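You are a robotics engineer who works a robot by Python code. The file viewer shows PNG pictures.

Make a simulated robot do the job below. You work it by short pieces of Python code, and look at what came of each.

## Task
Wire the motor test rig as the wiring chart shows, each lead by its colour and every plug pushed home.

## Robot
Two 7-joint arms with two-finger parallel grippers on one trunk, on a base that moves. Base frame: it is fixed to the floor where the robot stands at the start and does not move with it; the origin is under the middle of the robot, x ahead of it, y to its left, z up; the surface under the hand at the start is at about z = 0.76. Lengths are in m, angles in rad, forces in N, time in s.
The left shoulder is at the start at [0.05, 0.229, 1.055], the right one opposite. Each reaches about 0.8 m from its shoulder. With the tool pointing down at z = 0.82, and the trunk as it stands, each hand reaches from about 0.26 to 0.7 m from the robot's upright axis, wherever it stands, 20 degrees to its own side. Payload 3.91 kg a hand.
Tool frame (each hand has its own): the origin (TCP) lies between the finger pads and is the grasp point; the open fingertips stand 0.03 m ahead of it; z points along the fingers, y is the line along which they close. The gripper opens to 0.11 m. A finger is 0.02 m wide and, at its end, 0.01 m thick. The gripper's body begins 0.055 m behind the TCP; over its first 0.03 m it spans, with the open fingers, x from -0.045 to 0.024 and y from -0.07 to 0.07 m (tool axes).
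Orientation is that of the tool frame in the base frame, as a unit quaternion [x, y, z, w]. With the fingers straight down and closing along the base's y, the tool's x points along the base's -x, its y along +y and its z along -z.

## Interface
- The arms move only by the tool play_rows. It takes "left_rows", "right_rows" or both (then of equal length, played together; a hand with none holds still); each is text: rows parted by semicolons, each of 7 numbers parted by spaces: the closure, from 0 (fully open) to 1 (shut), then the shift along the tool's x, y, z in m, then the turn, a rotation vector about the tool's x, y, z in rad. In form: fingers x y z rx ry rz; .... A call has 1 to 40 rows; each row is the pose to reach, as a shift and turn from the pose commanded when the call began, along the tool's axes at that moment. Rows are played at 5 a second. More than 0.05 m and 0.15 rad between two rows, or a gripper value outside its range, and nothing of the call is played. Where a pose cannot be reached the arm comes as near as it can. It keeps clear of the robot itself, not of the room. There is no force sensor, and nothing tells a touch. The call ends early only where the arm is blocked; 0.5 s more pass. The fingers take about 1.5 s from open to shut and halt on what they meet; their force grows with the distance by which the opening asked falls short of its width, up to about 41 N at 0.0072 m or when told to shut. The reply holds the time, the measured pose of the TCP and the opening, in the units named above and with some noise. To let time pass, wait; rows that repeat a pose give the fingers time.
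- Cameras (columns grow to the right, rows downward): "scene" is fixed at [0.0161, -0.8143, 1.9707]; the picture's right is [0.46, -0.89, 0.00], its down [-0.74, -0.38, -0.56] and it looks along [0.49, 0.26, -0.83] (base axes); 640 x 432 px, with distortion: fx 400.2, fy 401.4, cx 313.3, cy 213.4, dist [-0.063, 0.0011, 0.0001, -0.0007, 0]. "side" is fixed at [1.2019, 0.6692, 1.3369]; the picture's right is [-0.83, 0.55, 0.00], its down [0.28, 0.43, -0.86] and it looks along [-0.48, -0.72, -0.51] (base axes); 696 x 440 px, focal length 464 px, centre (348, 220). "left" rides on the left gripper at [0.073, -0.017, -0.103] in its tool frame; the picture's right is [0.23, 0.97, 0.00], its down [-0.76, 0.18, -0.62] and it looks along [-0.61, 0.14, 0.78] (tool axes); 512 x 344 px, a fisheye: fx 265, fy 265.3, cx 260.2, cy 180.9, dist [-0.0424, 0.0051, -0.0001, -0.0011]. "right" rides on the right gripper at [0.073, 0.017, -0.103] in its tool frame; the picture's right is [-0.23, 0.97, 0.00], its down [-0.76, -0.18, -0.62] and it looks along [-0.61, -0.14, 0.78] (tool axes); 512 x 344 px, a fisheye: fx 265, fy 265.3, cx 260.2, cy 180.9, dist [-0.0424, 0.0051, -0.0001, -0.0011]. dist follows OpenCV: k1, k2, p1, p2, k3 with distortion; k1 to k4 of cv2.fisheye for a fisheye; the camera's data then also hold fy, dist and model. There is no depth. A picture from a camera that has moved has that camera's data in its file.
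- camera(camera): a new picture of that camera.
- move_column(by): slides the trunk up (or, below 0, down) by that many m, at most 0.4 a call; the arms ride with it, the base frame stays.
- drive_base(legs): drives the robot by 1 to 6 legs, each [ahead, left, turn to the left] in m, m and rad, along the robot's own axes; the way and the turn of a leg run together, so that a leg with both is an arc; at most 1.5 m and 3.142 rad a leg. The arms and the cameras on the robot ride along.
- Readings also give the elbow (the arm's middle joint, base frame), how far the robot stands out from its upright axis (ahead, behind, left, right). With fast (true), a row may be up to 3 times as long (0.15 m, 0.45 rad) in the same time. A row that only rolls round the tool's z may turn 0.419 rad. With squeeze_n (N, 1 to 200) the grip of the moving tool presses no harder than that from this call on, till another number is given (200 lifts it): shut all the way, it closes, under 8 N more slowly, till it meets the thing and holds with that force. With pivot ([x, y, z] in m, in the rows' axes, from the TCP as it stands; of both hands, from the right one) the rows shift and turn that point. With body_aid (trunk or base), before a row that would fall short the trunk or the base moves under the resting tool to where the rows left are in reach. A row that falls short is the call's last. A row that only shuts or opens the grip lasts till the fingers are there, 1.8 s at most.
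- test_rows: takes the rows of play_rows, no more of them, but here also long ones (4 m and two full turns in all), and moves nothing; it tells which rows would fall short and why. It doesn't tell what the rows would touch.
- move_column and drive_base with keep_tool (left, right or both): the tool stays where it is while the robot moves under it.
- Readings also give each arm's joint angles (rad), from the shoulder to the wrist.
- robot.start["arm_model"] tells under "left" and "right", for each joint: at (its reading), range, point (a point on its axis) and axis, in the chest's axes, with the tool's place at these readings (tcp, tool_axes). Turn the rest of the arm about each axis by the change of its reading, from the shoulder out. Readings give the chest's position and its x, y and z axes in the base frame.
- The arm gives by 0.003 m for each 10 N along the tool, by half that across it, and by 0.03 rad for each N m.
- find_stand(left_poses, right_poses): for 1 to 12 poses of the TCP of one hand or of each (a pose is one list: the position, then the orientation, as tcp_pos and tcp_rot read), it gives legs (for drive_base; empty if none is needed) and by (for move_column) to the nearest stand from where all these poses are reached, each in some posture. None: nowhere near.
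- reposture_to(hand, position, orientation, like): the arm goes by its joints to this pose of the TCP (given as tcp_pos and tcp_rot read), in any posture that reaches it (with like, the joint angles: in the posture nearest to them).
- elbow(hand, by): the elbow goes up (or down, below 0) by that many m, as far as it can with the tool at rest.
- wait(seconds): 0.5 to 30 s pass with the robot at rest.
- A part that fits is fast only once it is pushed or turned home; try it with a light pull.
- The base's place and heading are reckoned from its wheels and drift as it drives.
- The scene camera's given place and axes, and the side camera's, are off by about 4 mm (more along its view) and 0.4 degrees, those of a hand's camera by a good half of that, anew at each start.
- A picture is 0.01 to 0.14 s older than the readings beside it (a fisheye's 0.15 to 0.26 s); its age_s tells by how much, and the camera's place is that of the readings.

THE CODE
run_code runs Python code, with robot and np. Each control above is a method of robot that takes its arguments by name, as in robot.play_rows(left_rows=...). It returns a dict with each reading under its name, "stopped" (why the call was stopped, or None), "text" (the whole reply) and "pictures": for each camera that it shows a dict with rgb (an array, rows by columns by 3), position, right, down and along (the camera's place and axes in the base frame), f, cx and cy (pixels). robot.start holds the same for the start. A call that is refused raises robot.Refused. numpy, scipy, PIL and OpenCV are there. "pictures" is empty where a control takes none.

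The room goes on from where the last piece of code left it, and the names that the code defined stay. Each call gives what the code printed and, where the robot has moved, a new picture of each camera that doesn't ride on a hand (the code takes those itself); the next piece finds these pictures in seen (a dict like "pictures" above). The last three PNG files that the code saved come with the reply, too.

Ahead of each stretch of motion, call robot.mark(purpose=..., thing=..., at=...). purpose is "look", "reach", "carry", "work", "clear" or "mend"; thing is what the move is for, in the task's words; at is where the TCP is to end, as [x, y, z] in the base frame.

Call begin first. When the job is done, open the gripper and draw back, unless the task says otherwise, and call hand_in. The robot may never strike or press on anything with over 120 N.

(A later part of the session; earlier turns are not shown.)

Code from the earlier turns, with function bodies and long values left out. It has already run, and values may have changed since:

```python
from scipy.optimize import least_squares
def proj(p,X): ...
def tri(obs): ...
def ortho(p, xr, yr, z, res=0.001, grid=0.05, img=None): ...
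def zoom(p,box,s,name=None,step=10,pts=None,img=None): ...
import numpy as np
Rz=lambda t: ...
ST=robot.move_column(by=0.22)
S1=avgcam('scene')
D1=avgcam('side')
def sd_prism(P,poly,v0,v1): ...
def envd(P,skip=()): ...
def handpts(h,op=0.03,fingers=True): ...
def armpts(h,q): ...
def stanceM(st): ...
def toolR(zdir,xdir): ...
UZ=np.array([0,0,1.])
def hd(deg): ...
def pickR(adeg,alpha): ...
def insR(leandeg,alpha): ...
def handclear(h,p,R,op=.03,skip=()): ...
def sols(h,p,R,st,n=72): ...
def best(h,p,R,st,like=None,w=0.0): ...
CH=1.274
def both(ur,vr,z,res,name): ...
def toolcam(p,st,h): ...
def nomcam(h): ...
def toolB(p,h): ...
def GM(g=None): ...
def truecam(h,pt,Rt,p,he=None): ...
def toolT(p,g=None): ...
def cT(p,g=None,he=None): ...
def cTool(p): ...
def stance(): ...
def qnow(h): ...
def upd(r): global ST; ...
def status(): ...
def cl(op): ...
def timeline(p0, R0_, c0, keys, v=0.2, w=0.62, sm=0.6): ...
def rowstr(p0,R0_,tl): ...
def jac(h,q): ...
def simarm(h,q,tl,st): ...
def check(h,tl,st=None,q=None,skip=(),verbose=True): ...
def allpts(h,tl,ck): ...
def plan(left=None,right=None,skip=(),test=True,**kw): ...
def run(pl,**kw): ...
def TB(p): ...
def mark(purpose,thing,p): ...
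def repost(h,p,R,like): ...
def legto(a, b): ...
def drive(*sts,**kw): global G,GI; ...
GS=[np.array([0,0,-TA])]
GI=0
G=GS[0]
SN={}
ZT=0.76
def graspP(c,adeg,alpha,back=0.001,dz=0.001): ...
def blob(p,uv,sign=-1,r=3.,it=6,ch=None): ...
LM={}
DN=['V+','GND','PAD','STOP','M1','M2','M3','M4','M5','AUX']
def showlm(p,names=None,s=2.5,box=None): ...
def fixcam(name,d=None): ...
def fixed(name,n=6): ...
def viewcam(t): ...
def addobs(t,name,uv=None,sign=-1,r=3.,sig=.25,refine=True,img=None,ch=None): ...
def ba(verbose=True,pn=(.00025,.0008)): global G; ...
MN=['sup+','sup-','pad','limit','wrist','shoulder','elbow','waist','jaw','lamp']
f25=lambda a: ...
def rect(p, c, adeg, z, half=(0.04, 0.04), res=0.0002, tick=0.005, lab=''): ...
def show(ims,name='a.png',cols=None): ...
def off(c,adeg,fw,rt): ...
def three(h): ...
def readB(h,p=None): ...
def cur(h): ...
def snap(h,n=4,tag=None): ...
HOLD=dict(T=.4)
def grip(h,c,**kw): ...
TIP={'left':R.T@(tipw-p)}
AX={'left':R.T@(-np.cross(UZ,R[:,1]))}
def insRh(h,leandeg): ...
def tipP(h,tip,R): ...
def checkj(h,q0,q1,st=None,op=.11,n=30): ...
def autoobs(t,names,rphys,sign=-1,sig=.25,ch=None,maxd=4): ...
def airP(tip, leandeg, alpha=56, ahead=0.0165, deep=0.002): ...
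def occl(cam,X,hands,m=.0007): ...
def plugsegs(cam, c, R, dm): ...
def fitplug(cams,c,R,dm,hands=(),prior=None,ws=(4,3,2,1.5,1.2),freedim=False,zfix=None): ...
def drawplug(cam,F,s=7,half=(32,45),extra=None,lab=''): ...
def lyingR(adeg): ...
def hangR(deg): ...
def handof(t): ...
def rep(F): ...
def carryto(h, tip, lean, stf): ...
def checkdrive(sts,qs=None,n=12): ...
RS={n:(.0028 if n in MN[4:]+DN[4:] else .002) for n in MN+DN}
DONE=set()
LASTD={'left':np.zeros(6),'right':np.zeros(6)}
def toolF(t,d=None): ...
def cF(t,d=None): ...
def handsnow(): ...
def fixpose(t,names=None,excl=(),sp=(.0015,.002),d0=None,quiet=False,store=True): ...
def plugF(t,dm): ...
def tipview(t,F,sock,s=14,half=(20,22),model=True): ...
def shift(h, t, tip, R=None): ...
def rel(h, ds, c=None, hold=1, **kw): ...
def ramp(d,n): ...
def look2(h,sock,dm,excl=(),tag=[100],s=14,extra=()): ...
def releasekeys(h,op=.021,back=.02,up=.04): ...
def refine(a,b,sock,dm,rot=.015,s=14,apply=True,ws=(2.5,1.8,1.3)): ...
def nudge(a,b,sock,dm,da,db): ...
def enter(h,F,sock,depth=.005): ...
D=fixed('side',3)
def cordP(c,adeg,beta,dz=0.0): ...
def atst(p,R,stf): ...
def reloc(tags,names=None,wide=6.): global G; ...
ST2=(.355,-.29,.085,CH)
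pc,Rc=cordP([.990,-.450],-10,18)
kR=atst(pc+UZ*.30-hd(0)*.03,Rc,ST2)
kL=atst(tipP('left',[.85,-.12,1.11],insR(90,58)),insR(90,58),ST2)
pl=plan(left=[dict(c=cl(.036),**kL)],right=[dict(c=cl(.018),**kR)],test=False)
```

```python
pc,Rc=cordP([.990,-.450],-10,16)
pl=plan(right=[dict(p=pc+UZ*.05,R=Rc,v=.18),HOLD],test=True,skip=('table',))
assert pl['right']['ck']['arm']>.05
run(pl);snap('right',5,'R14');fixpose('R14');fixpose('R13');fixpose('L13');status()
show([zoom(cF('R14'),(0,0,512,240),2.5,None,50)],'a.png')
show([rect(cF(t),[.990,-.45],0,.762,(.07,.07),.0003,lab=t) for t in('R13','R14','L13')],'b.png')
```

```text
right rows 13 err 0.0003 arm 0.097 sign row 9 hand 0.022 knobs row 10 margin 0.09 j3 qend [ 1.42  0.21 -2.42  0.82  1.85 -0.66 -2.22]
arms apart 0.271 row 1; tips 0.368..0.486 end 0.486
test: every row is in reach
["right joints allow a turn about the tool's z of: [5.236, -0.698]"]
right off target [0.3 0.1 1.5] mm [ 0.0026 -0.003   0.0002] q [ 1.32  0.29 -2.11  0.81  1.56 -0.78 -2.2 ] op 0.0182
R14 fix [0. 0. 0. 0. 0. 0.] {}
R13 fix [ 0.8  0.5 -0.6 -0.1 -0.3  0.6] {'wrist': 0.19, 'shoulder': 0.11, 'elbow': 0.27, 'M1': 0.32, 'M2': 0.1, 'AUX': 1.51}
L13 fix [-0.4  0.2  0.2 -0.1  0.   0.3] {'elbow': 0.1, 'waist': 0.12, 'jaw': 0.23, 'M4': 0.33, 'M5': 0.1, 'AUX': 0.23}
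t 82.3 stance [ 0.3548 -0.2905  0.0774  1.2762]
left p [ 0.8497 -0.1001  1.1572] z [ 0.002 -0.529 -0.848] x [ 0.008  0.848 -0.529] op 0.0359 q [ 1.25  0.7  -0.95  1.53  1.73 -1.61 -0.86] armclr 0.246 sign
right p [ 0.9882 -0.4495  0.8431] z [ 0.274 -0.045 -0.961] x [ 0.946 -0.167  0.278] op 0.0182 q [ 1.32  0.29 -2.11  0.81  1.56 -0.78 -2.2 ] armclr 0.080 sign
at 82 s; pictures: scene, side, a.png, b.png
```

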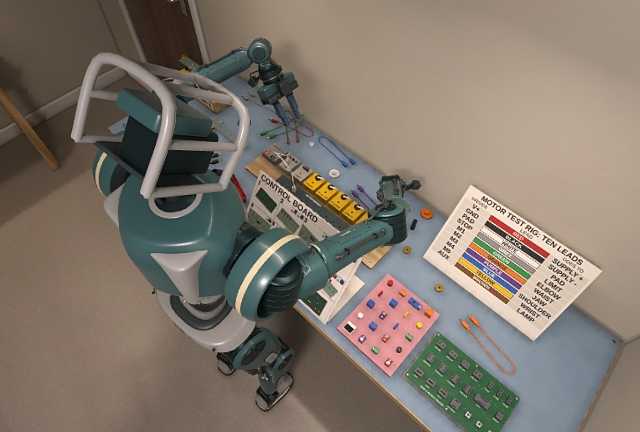

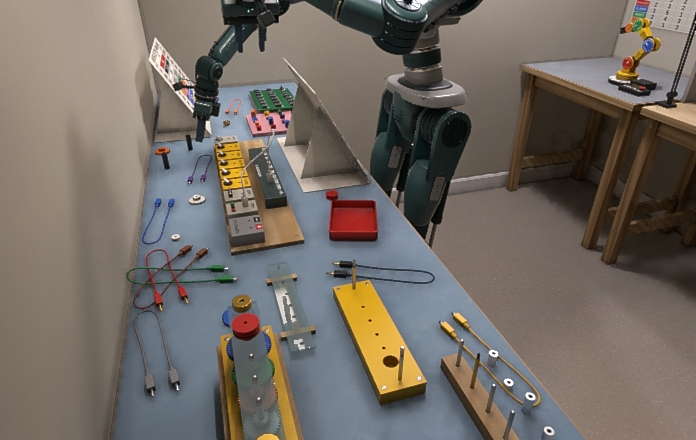

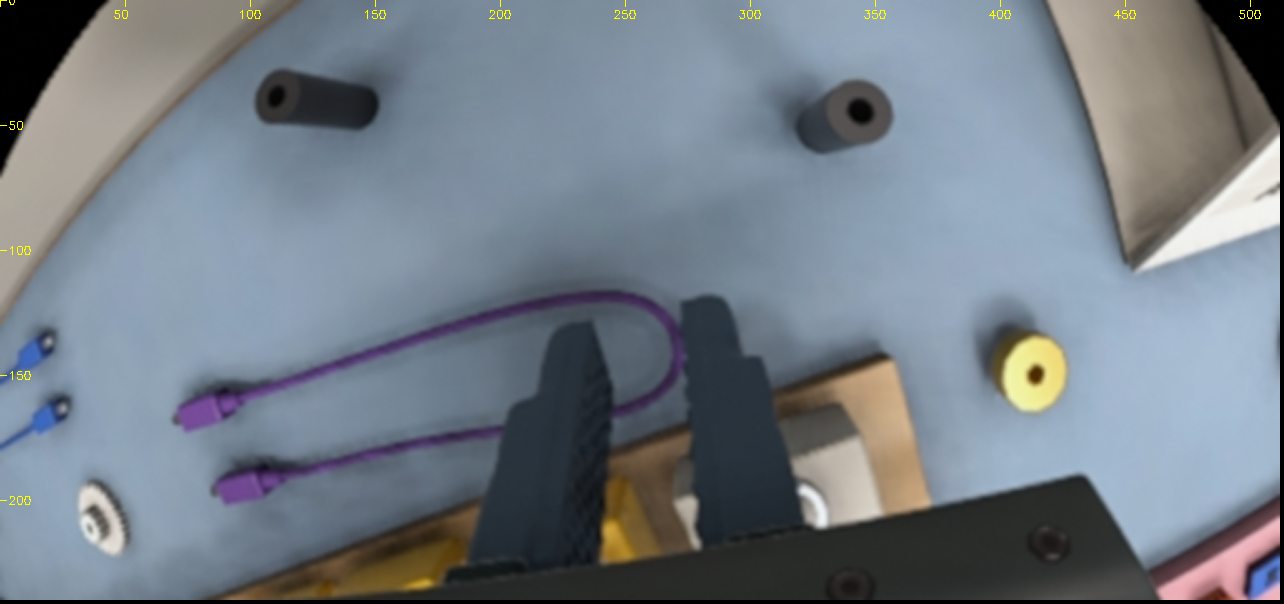

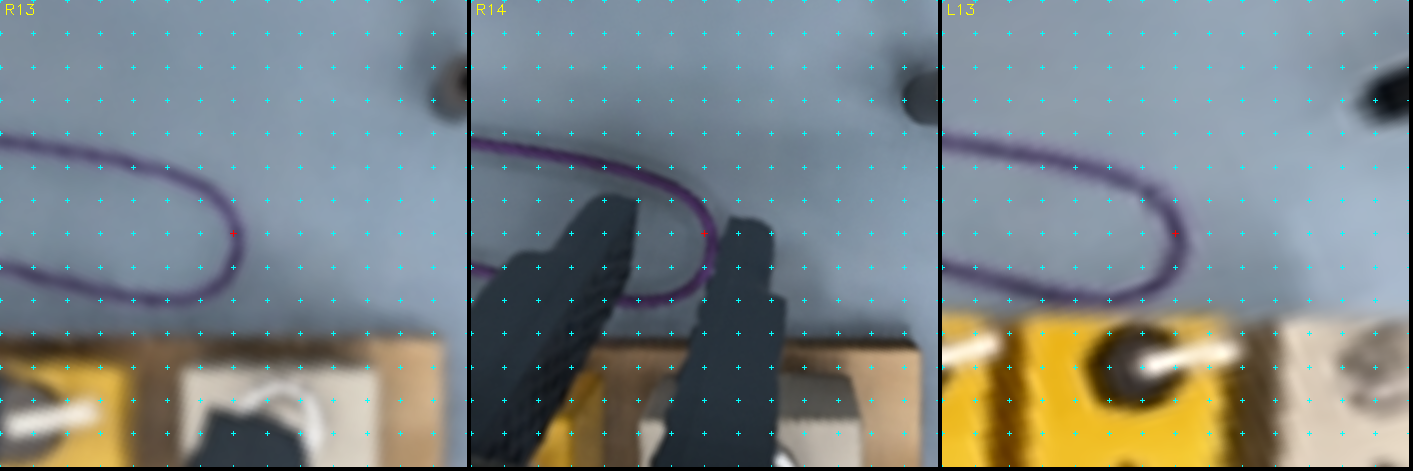

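```python
pc,Rc=cordP([.9878,-.4515],-10,16,dz=0.0)
pl=plan(right=[dict(p=pc+UZ*.01,R=Rc,v=.07,c=cl(.015)),dict(p=pc,v=.03),dict(T=.2)],test=False,skip=('table',))
assert pl['right']['ck']['arm']>.03
run(pl);status()
grip('right',1.0);snap('right',4,'R15')
show([zoom(cT('R15'),(150,70,370,230),5,None,20)],'a.png')
```

```text
right rows 9 err 0.0002 arm 0.035 sign row 6 hand 0.005 knobs row 7 margin 0.46 j3 qend [ 1.17  0.18 -2.07  0.54  1.61 -0.73 -2.35]
arms apart 0.307 row 0; tips 0.486..0.521 end 0.521
["right joints allow a turn about the tool's z of: [5.411, -0.524]"]
right off target [-0.3  0.1  0.5] mm [-0.0021  0.0023 -0.0007] q [ 1.16  0.18 -2.04  0.54  1.59 -0.74 -2.36] op 0.0162
t 84.2 stance [ 0.3544 -0.2904  0.0774  1.2754]
left p [ 0.8477 -0.1016  1.1582] z [ 0.003 -0.53  -0.848] x [ 0.009  0.848 -0.53 ] op 0.0359 q [ 1.25  0.7  -0.95  1.53  1.73 -1.61 -0.86] armclr 0.246 sign
right p [ 0.9855 -0.451   0.7921] z [ 0.269 -0.05  -0.962] x [ 0.947 -0.167  0.274] op 0.0162 q [ 1.16  0.18 -2.04  0.54  1.59 -0.74 -2.36] armclr 0.033 sign
right opening 0.0018 t 85.0
at 85 s; pictures: scene, side, a.png
```

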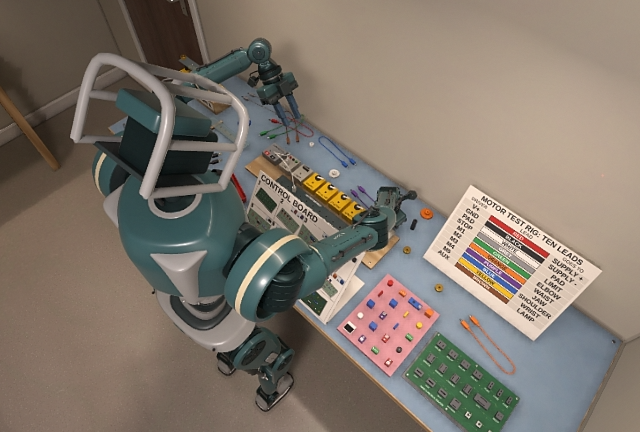

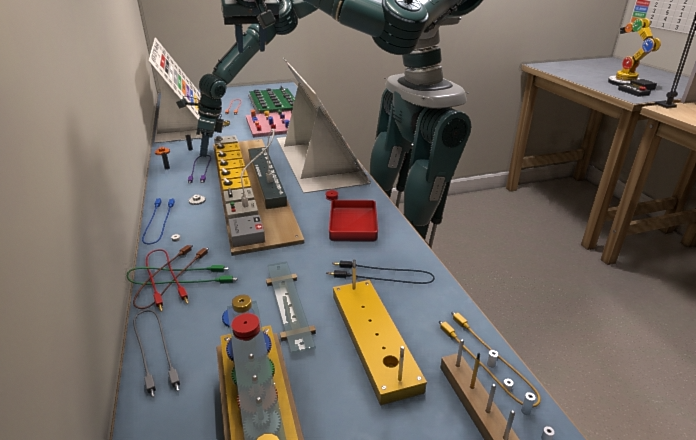

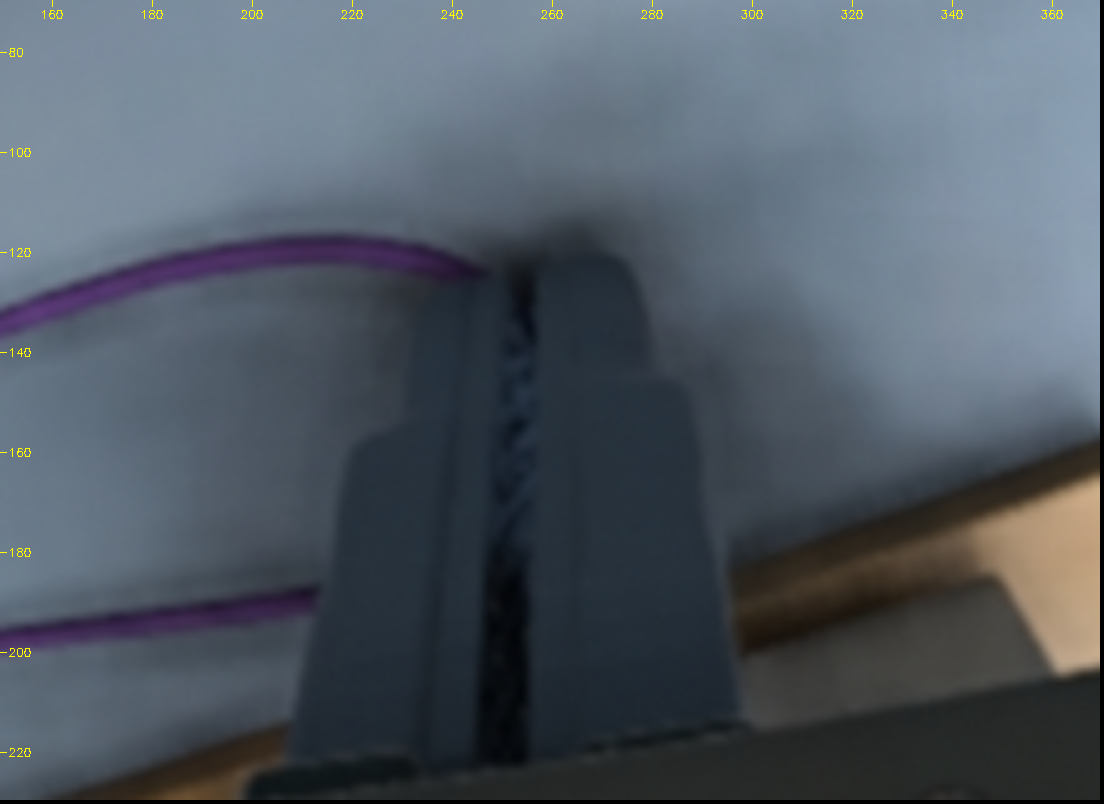

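```python
D=fixed('side',4);S=fixed('scene',4)
show([zoom(D1,(250,0,380,200),4.5,None,20),zoom(D,(250,0,380,200),4.5,None,20)],'a.png')
show([zoom(S1,(225,160,420,340),4,None,20),zoom(S,(225,160,420,340),4,None,20)],'b.png')
```

```text
at 85 s; pictures: a.png, b.png
```

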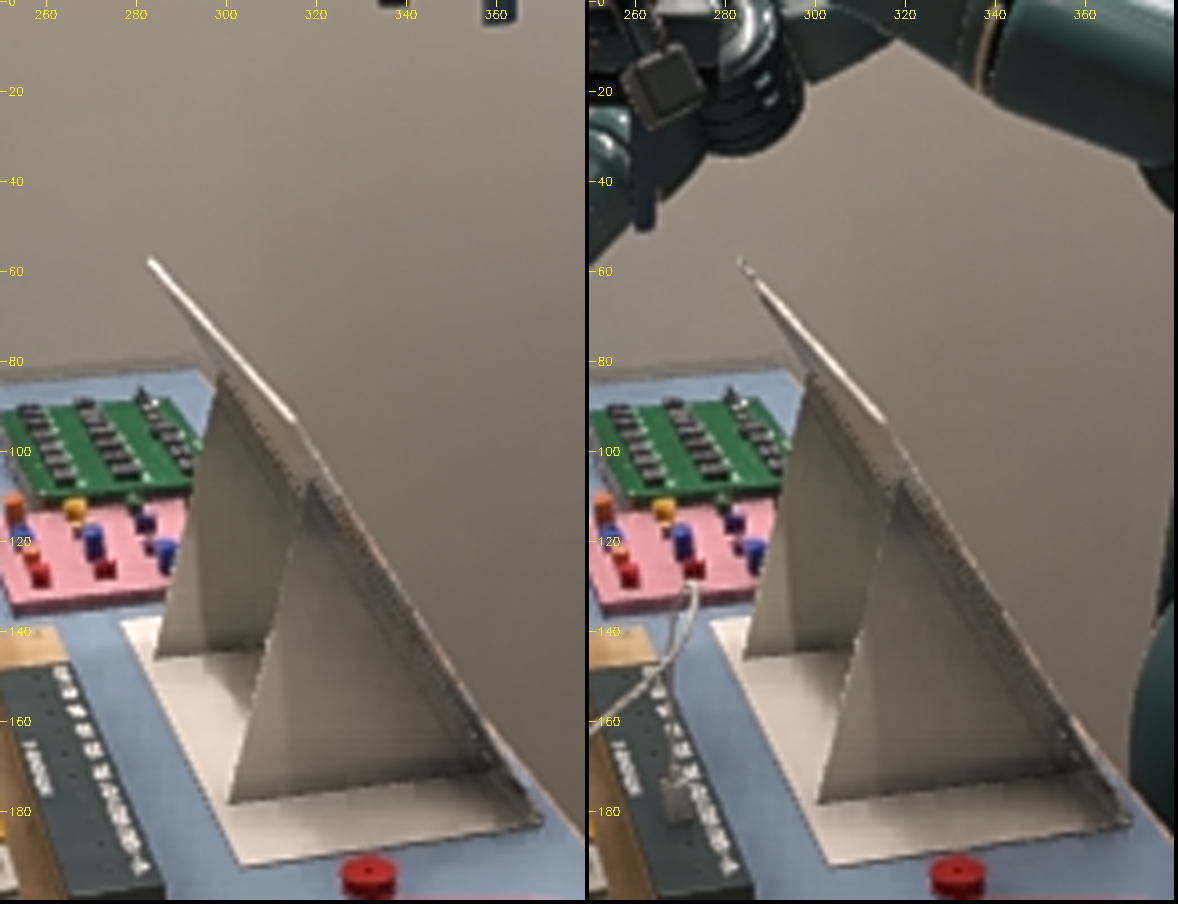

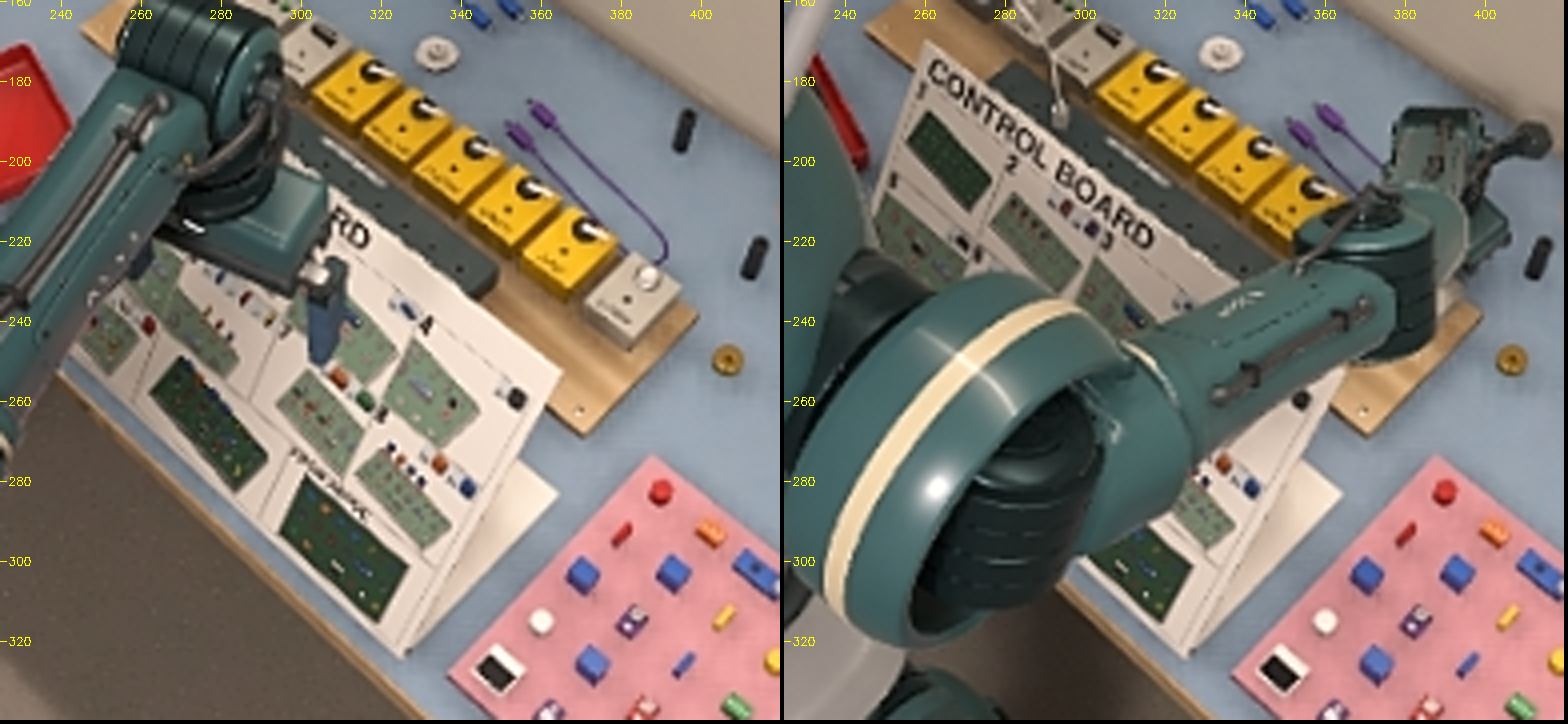

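```python
p,R=cur('right');Rh=insR(-90,72)
def fingP(f,R): return np.asarray(f,float)-R[:,2]*.03
pl=plan(right=[dict(p=fingP([.985,-.435,.82],R),v=.1),dict(p=fingP([.985,-.38,.91],R),v=.13),dict(p=fingP([.975,-.35,1.03],R),v=.15),dict(p=fingP([.85,-.36,1.29],Rh),R=Rh,v=.15,w=.55),HOLD],test=True,skip=('table',))
mark('carry','purple lead',fingP([.85,-.36,1.29],Rh))
run(pl)
snap('left',4,'L16');snap('right',4,'R16');D=fixed('side',3);S=fixed('scene',3)
show([zoom(SN['L16'],(130,0,390,240),3.2,None,20),zoom(SN['R16'],(130,0,390,240),3.2,None,20)],'a.png')
```

```text
right rows 30 err 0.0001 arm 0.036 sign row 0 hand 0.007 knobs row 0 margin 0.45 j3 qend [ 2.18  0.57 -1.78  1.41  2.25 -1.53 -0.64]
arms apart 0.171 row 12; tips 0.252..0.519 end 0.293
test: every row is in reach
["right joints allow a turn about the tool's z of: [4.014, -2.443]"]
right off target [ 3.5 -1.4 -1.5] mm [-0.0026  0.0026  0.0001] q [ 2.24  0.56 -1.88  1.4   2.31 -1.5  -0.68] op 0.0011
at 93 s; pictures: scene, side, a.png
```

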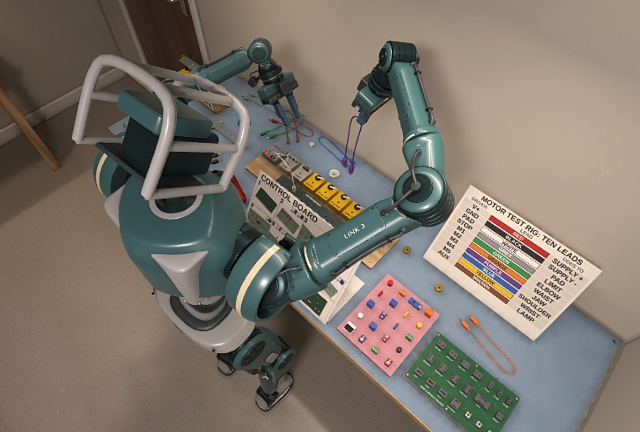

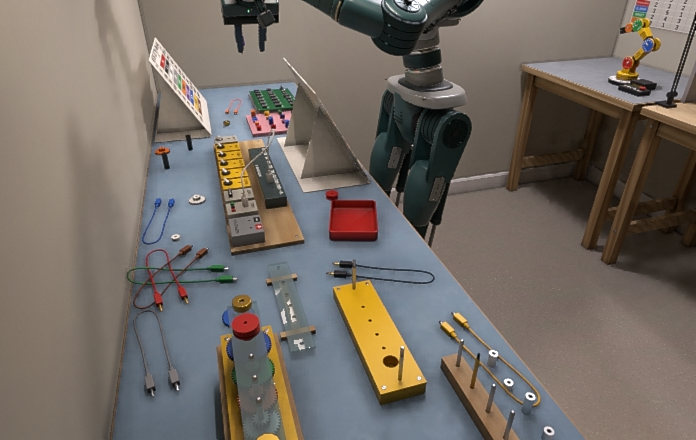

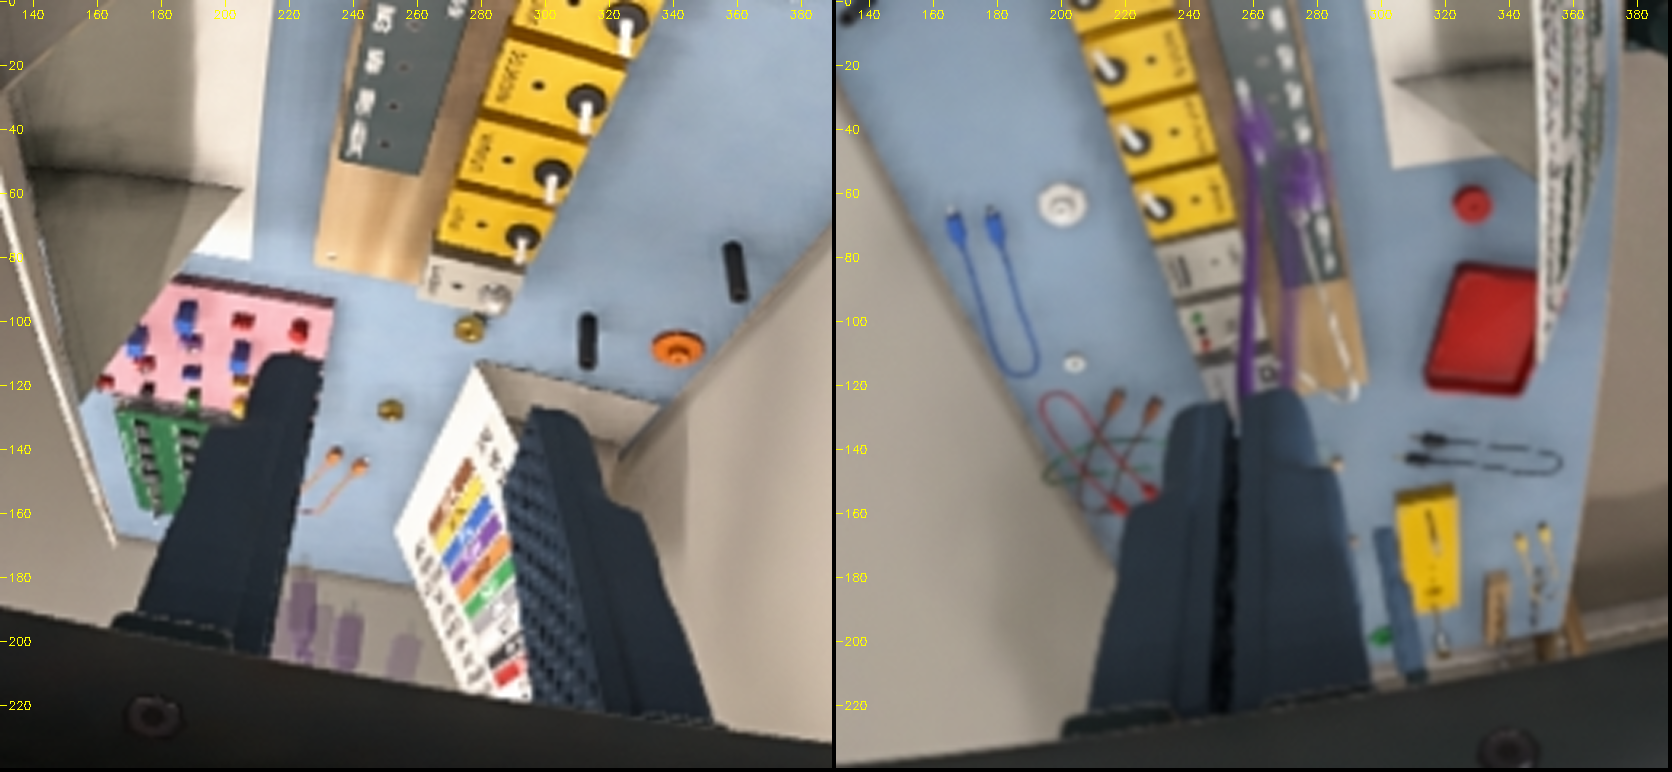

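```python
ims=[]
for i in range(3):
    upd(robot.wait(seconds=[1.5,.5,.5][i]));p=snap('left',1,'L17');q=snap('right',1,'R17')
    ims.append(zoom(p,(195,150,295,230),4,None,20));ims.append(zoom(q,(225,10,305,90),4,None,20));print(ST['clock'],ST['right_opening'])
S=fixed('scene',1)
show(ims[::2]+ims[1::2]+[zoom(S,(330,110,380,185),5,None,10)],'a.png',4)
```

```text
95.0 0.0011
95.5 0.0011
96.1 0.0011
at 96 s; pictures: scene, side, a.png
```

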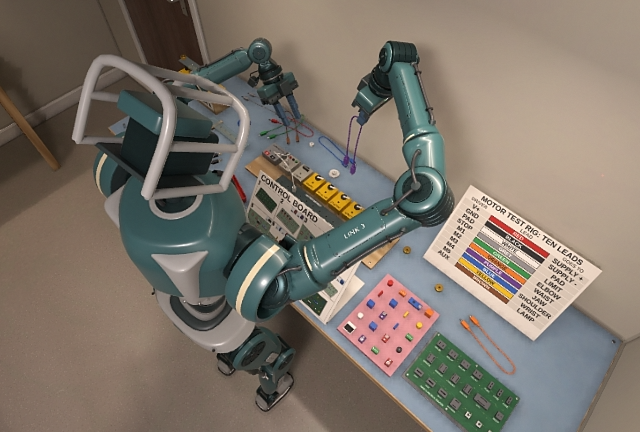

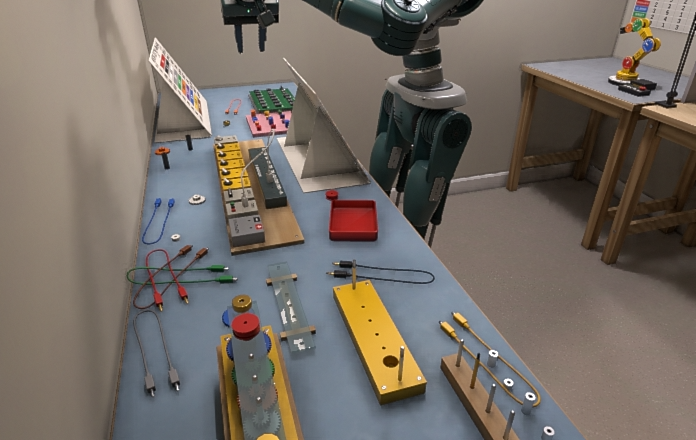

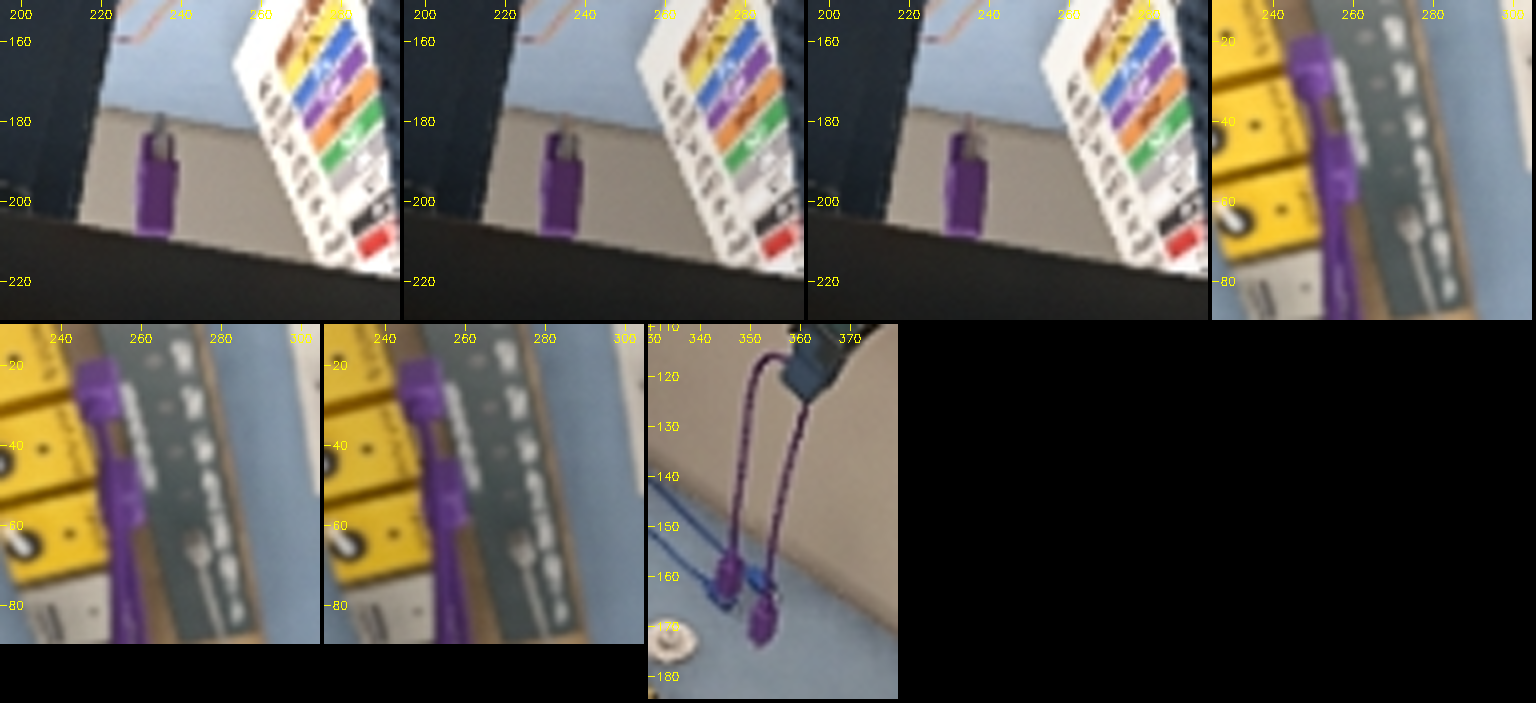

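```python
X,e=tri([(cT('L17'),(233.7,199)),(S,(345.5,160.3)),(cT('R17'),(255.5,52))]);print(X,e)
X2,e=tri([(cT('L17'),(233.7,191)),(S,(352.3,169)),(cT('R17'),(248,26))]);print(X2,e)
DMM=[.025,.0117,.0117,.0025,.0105]
def airC(c,leandeg,alpha=57,deep=.002,low=.003):
    # c: body centre; lowest finger corner 'low' above the body's front face
    R=insR(leandeg,alpha);al=np.radians(alpha)
    mid=np.asarray(c)+UZ*(-.0125+low+.01*np.cos(al))+hd(leandeg)*deep
    return mid-R@np.array([0,0,.03]),R
pa,Ra=airC(X,92)
pl=plan(left=[dict(p=pa+hd(92)*.04,R=Ra,v=.15),HOLD],test=False)
mark('reach','purple lead, hanging plug',pa);run(pl)
snap('left',3,'L18');snap('right',3,'R18');S=fixed('scene',2);D=fixed('side',2)
F=fitplug([cT('L18'),S],X,hangR(92),DMM,[handof('L18')],prior=[.004,.004,.004,.06,.06,.3],ws=(5,3,2,1.5,1.2));rep(F)
show([drawplug(cT('L18'),F),drawplug(cT('R18'),F),drawplug(S,F,16,(14,20))])
```

```text
[ 0.853 -0.325  1.117] [array([-0.03,  0.04]), array([-0.01,  0.06]), array([-0.1 ,  0.11])]
[ 0.8539 -0.3518  1.0984] [array([0.61, 0.45]), array([0.08, 0.48]), array([0.53, 0.76])]
left rows 11 err 0.0001 arm 0.158 sign row 8 hand 0.143 sign row 8 margin 0.40 j6 qend [ 1.28  0.35 -1.07  1.51  1.56 -1.44 -0.55]
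arms apart 0.129 row 8; tips 0.194..0.293 end 0.194
["left joints allow a turn about the tool's z of: [2.443, -3.491]"]
left off target [-1.8 -1.8 -0.4] mm [ 0.0029 -0.0008  0.0023] q [ 1.28  0.34 -1.07  1.5   1.56 -1.44 -0.55] op 0.0359
c [ 0.8533 -0.326   1.118 ] tip [ 0.8519 -0.3268  1.095 ] ax [-0.061 -0.034 -0.998] y [-0.161  0.987 -0.024] sd [0.09 0.3  0.19] [0.016 0.009 0.017] dm [25.  11.7 11.7  2.5 10.5] rms 0.28 n 25
at 98 s; pictures: scene, side, a.png
```

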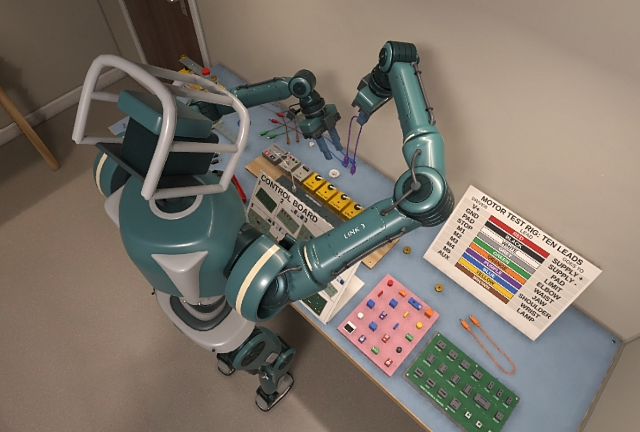

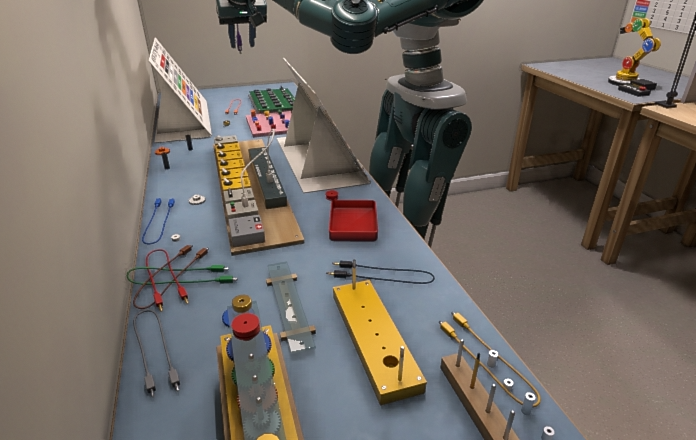

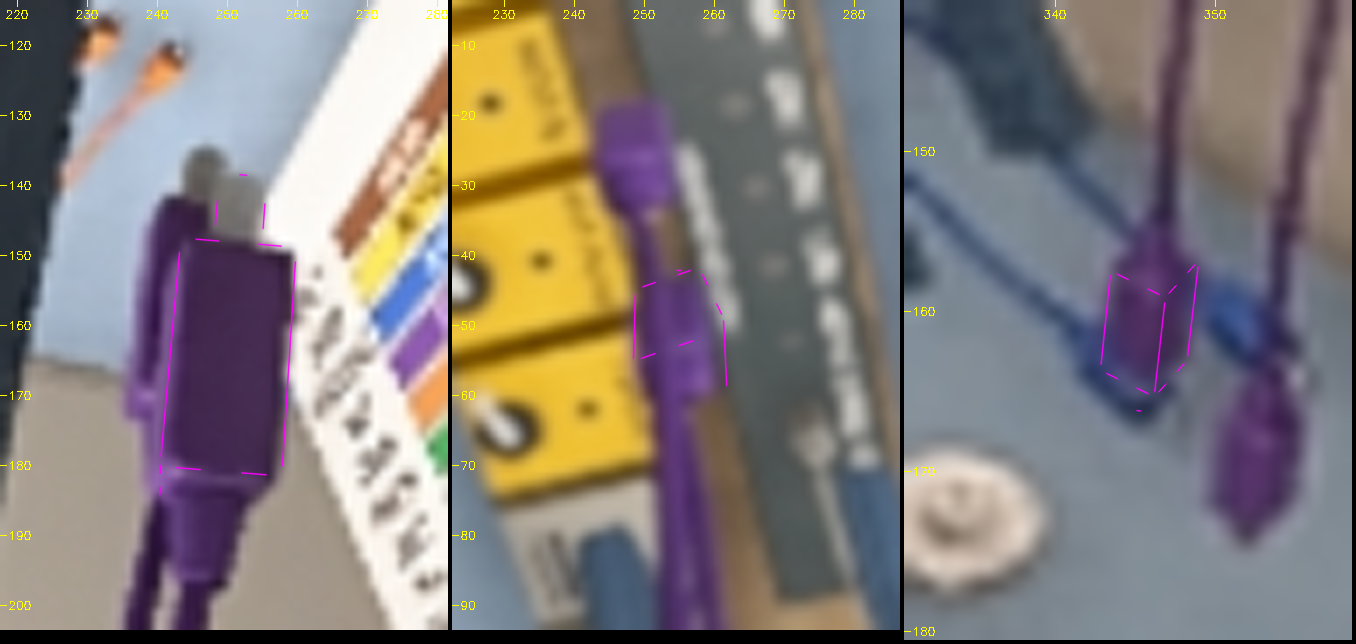

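```python
X=F['c'].copy()
pa,Ra=airC(X,94)
pl=plan(left=[dict(p=pa,R=Ra,v=.05,c=cl(.028)),HOLD],test=False);run(pl)
snap('left',3,'L19');snap('right',3,'R19');S=fixed('scene',2)
F=fitplug([cT('L19'),cT('R19'),S],X,hangR(94),DMM,[handof('L19'),handof('R19')],prior=[.002,.002,.002,.03,.03,.15],ws=(3,2,1.5,1.2));rep(F)
def inhand(h,F,t):
    p,R=toolT(SN[t]);TIP[h]=R.T@(F['tip']-p);AX[h]=R.T@F['ax'];print(h,'TIP',TIP[h],'AX',AX[h].round(3),'centre',R.T@(F['c']-p))
inhand('left',F,'L19');print('want centre',Ra.T@(X-pa))
show([drawplug(cT('L19'),F,half=(50,45)),drawplug(cT('R19'),F),drawplug(S,F,16,(14,20))])
```

```text
left rows 9 err 0.0002 arm 0.139 sign row 6 hand 0.141 sign row 0 margin 0.56 j6 qend [ 1.3   0.25 -1.1   1.46  1.51 -1.41 -0.46]
arms apart 0.093 row 6; tips 0.180..0.194 end 0.180
["left joints allow a turn about the tool's z of: [2.443, -3.491]"]
left off target [0.7 0.6 0.3] mm [-0.005   0.0038 -0.0049] q [ 1.3   0.25 -1.09  1.45  1.51 -1.42 -0.48] op 0.0281
c [ 0.8532 -0.3264  1.1174] tip [ 0.8525 -0.3262  1.0945] ax [-0.032  0.005 -0.999] y [-0.017  1.     0.006] sd [0.07 0.23 0.16] [0.012 0.007 0.015] dm [25.  11.7 11.7  2.5 10.5] rms 0.25 n 34
left TIP [ 0.0087 -0.0013  0.0481] AX [ 0.554 -0.027  0.832] centre [-0.0041 -0.0007  0.0289]
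want centre [-0.0039 -0.      0.0277]
at 100 s; pictures: scene, side, a.png
```

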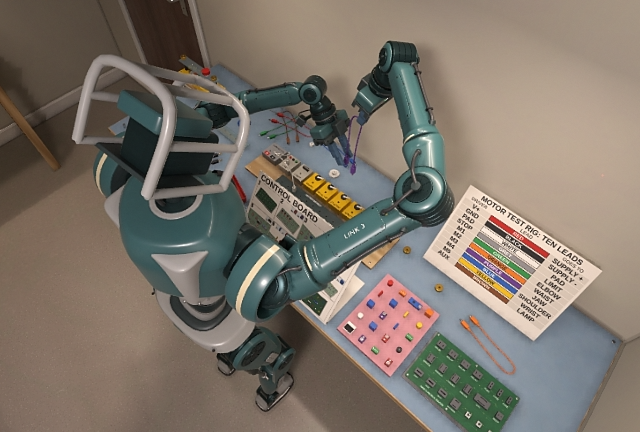

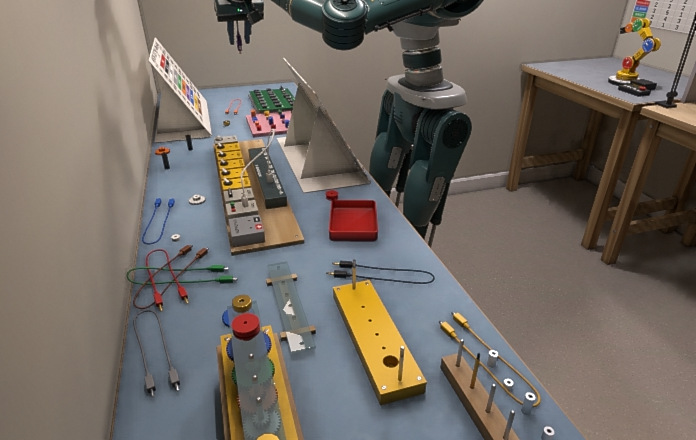

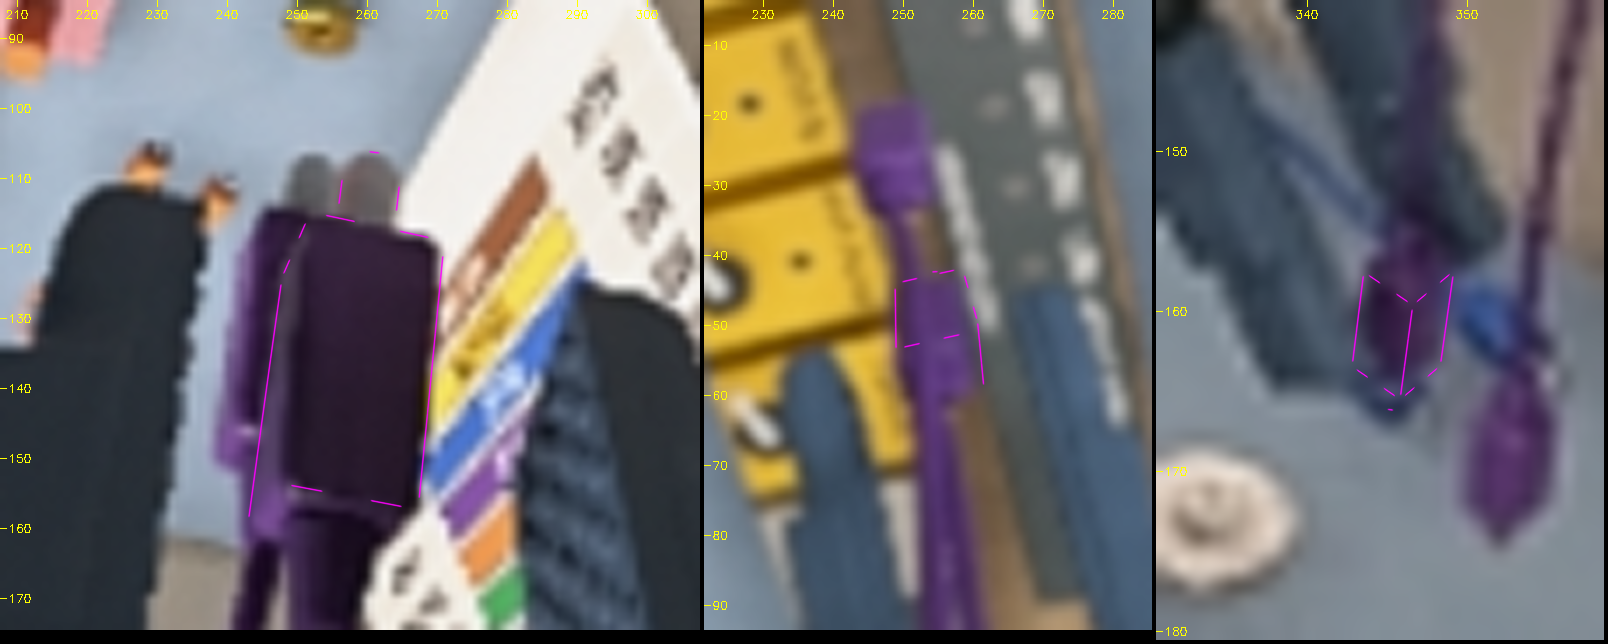

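```python
def settle(h):
    TIP[h][1]=0;AX[h][1]=0;AX[h]/=np.linalg.norm(AX[h])
grip('left',1.0);settle('left');snap('left',3,'L20')
print('tip px pred',proj(cTool('L20'),TIP['left']))
RL_=insRh('left',92);tipL=np.array([.86,-.305,1.19]);RRp=insR(-88,57)
exp2=tipL+np.array([0,-.047,-.256+.023])
pa,Ra=airC(exp2,-88)
pl=plan(left=[dict(p=tipP('left',tipL,RL_),R=RL_,v=.07)],
        right=[dict(p=fingP([.855,-.39,1.22],insR(-90,66)),R=insR(-90,66),v=.1),dict(p=fingP([.86,-.375,1.135],RRp),R=RRp,v=.08),dict(T=.3),dict(c=cl(.02),T=.5),dict(T=.3),dict(p=fingP([.86,-.43,1.13],RRp),c=cl(.036),v=.1),dict(p=pa+hd(-88)*.055,v=.14),HOLD],test=False)
mark('reach','purple lead, second plug',pa);run(pl)
snap('right',1,'R21');snap('left',1,'L21');S=fixed('scene',1);D=fixed('side',1)
show([zoom(SN['R21'],(170,50,350,220),4,None,20,proj(cT('R21'),exp2)),zoom(S,(300,120,400,230),5,None,10,proj(S,exp2)),zoom(D,(210,0,280,140),5,None,10,proj(D,exp2))],'a.png')
```

```text
left opening 0.0107 t 101.0
tip px pred [262.9663 107.157 ]
left rows 29 err 0.0001 arm 0.138 sign row 0 hand 0.159 sign row 0 margin 0.43 j6 qend [ 1.46  0.24 -1.    1.37  1.64 -1.57 -0.5 ]
right rows 29 err 0.0002 arm 0.133 sign row 26 hand 0.080 sign row 26 margin 0.51 j6 qend [ 1.58  0.82 -2.02  1.55  2.16 -0.79 -1.14]
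arms apart 0.079 row 3; tips 0.084..0.280 end 0.280
["left joints allow a turn about the tool's z of: [2.443, -3.491]", "right joints allow a turn about the tool's z of: [4.538, -1.92]"]
left off target [ 0.5  1.5 -0.1] mm [-0.0012 -0.0028  0.0042] q [ 1.45  0.24 -0.99  1.37  1.63 -1.57 -0.5 ] op 0.0107
right off target [-2.5  0.9 -1.1] mm [ 0.0022  0.0022 -0.0013] q [ 1.57  0.83 -2.01  1.56  2.16 -0.79 -1.14] op 0.0358
at 107 s; pictures: scene, side, a.png
```

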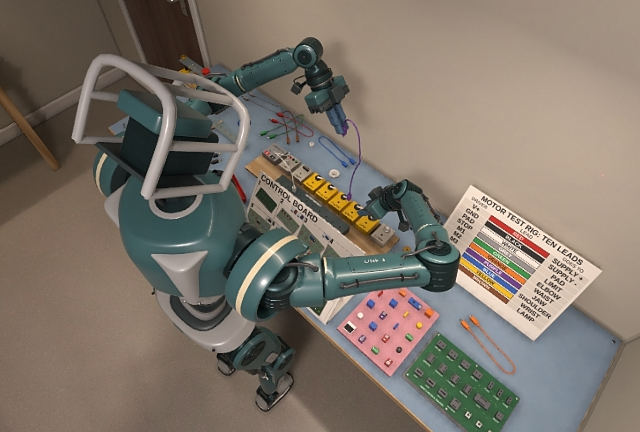

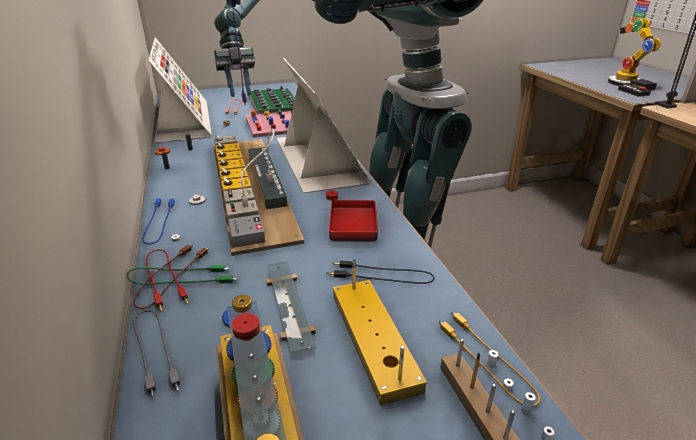

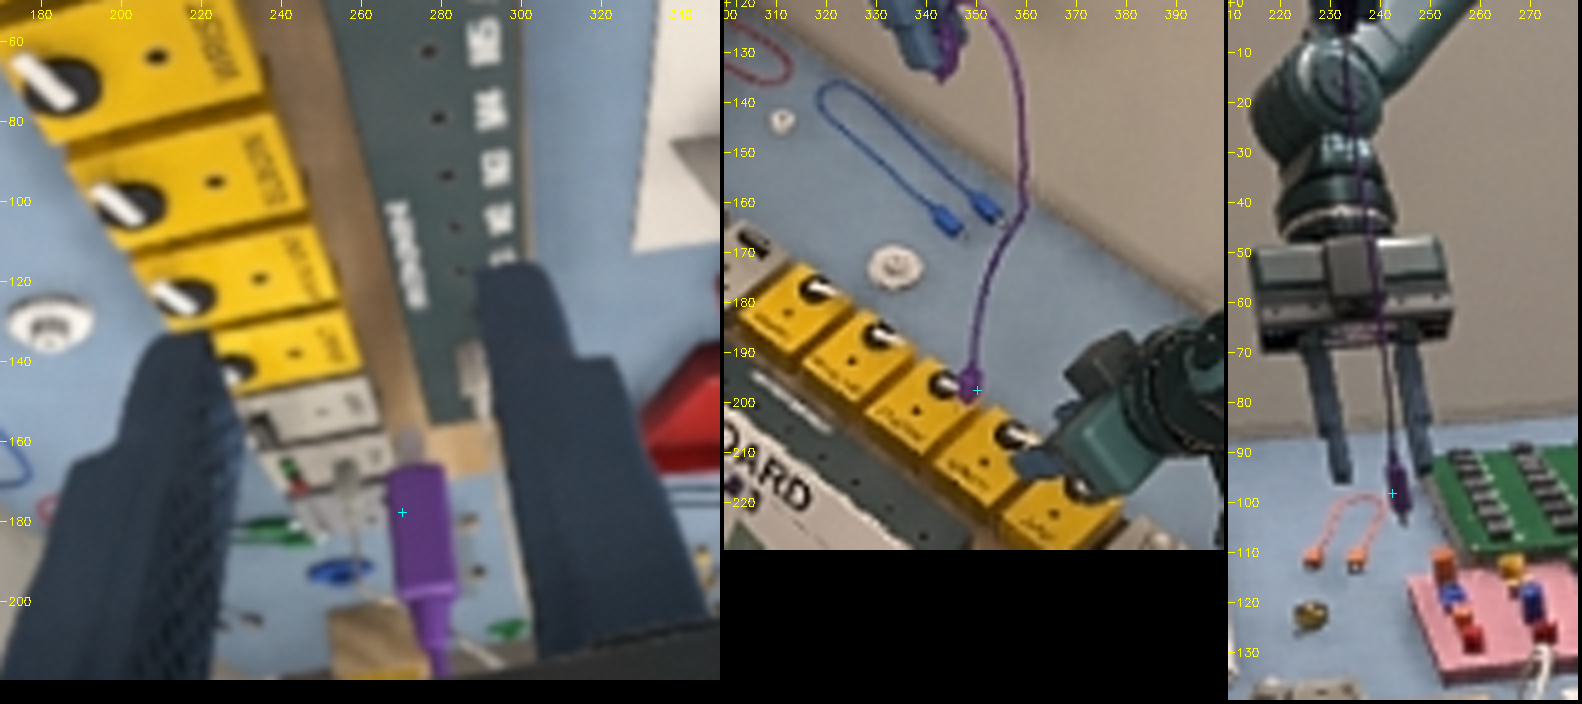

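```python
def ydeg(F,near):
    a=np.degrees(np.arctan2(F['R'][1,1],F['R'][0,1]));return near+((a-near+45)%90-45)
X,e=tri([(cT('R21'),(275.3,183)),(S,(349,196.3)),(D,(244.2,97.7))]);print(X,e)
F=fitplug([cT('R21'),S,D],X,hangR(-88),DMM,[handof('R21')],prior=[.003,.003,.003,.05,.05,.3],ws=(3,2,1.5,1.2));rep(F);im0=drawplug(cT('R21'),F)
ld=ydeg(F,-88);print('lean',ld);X=F['c'].copy()
pa,Ra=airC(X,ld)
pl=plan(right=[dict(p=pa+hd(ld)*.02,R=Ra,v=.08),dict(p=pa,v=.05,c=cl(.028)),HOLD],test=False);run(pl)
snap('right',2,'R22');S=fixed('scene',2);D=fixed('side',2)
F=fitplug([cT('R22'),S,D],X,F['R'],DMM,[handof('R22')],prior=[.002,.002,.002,.03,.03,.15],ws=(3,2,1.5,1.2));rep(F)
inhand('right',F,'R22');print('want centre',Ra.T@(X-pa))
show([im0,drawplug(cT('R22'),F,half=(50,45)),drawplug(D,F,14,(12,20))])
```

```text
[ 0.857  -0.3474  0.9604] [array([-0.08, -0.11]), array([-0.54,  0.45]), array([-0.73, -0.36])]
c [ 0.8572 -0.3476  0.9608] tip [ 0.8566 -0.3459  0.9379] ax [-0.03   0.072 -0.997] y [-0.013 -0.997 -0.072] sd [0.11 0.35 0.17] [0.019 0.008 0.025] dm [25.  11.7 11.7  2.5 10.5] rms 0.22 n 37
lean -90.76988000270055
right rows 10 err 0.0001 arm 0.126 sign row 4 hand 0.072 sign row 4 margin 0.51 j3 qend [ 1.61  0.69 -2.05  1.59  2.09 -0.68 -0.92]
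arms apart 0.143 row 6; tips 0.259..0.281 end 0.259
["right joints allow a turn about the tool's z of: [4.363, -2.094]"]
right off target [-0.2  0.7  1. ] mm [-0.002  -0.0003 -0.0003] q [ 1.61  0.7  -2.05  1.6   2.08 -0.68 -0.91] op 0.0281
c [ 0.8572 -0.348   0.961 ] tip [ 0.8564 -0.3475  0.938 ] ax [-0.037  0.021 -0.999] y [-0.097 -0.995 -0.017] sd [0.1  0.52 0.3 ] [0.014 0.007 0.015] dm [25.  11.7 11.7  2.5 10.5] rms 0.24 n 24
right TIP [0.0094 0.0007 0.0474] AX [0.525 0.038 0.85 ] centre [-0.0026 -0.0001  0.0278]
want centre [-0.0039 -0.      0.0277]
at 110 s; pictures: scene, side, a.png
```

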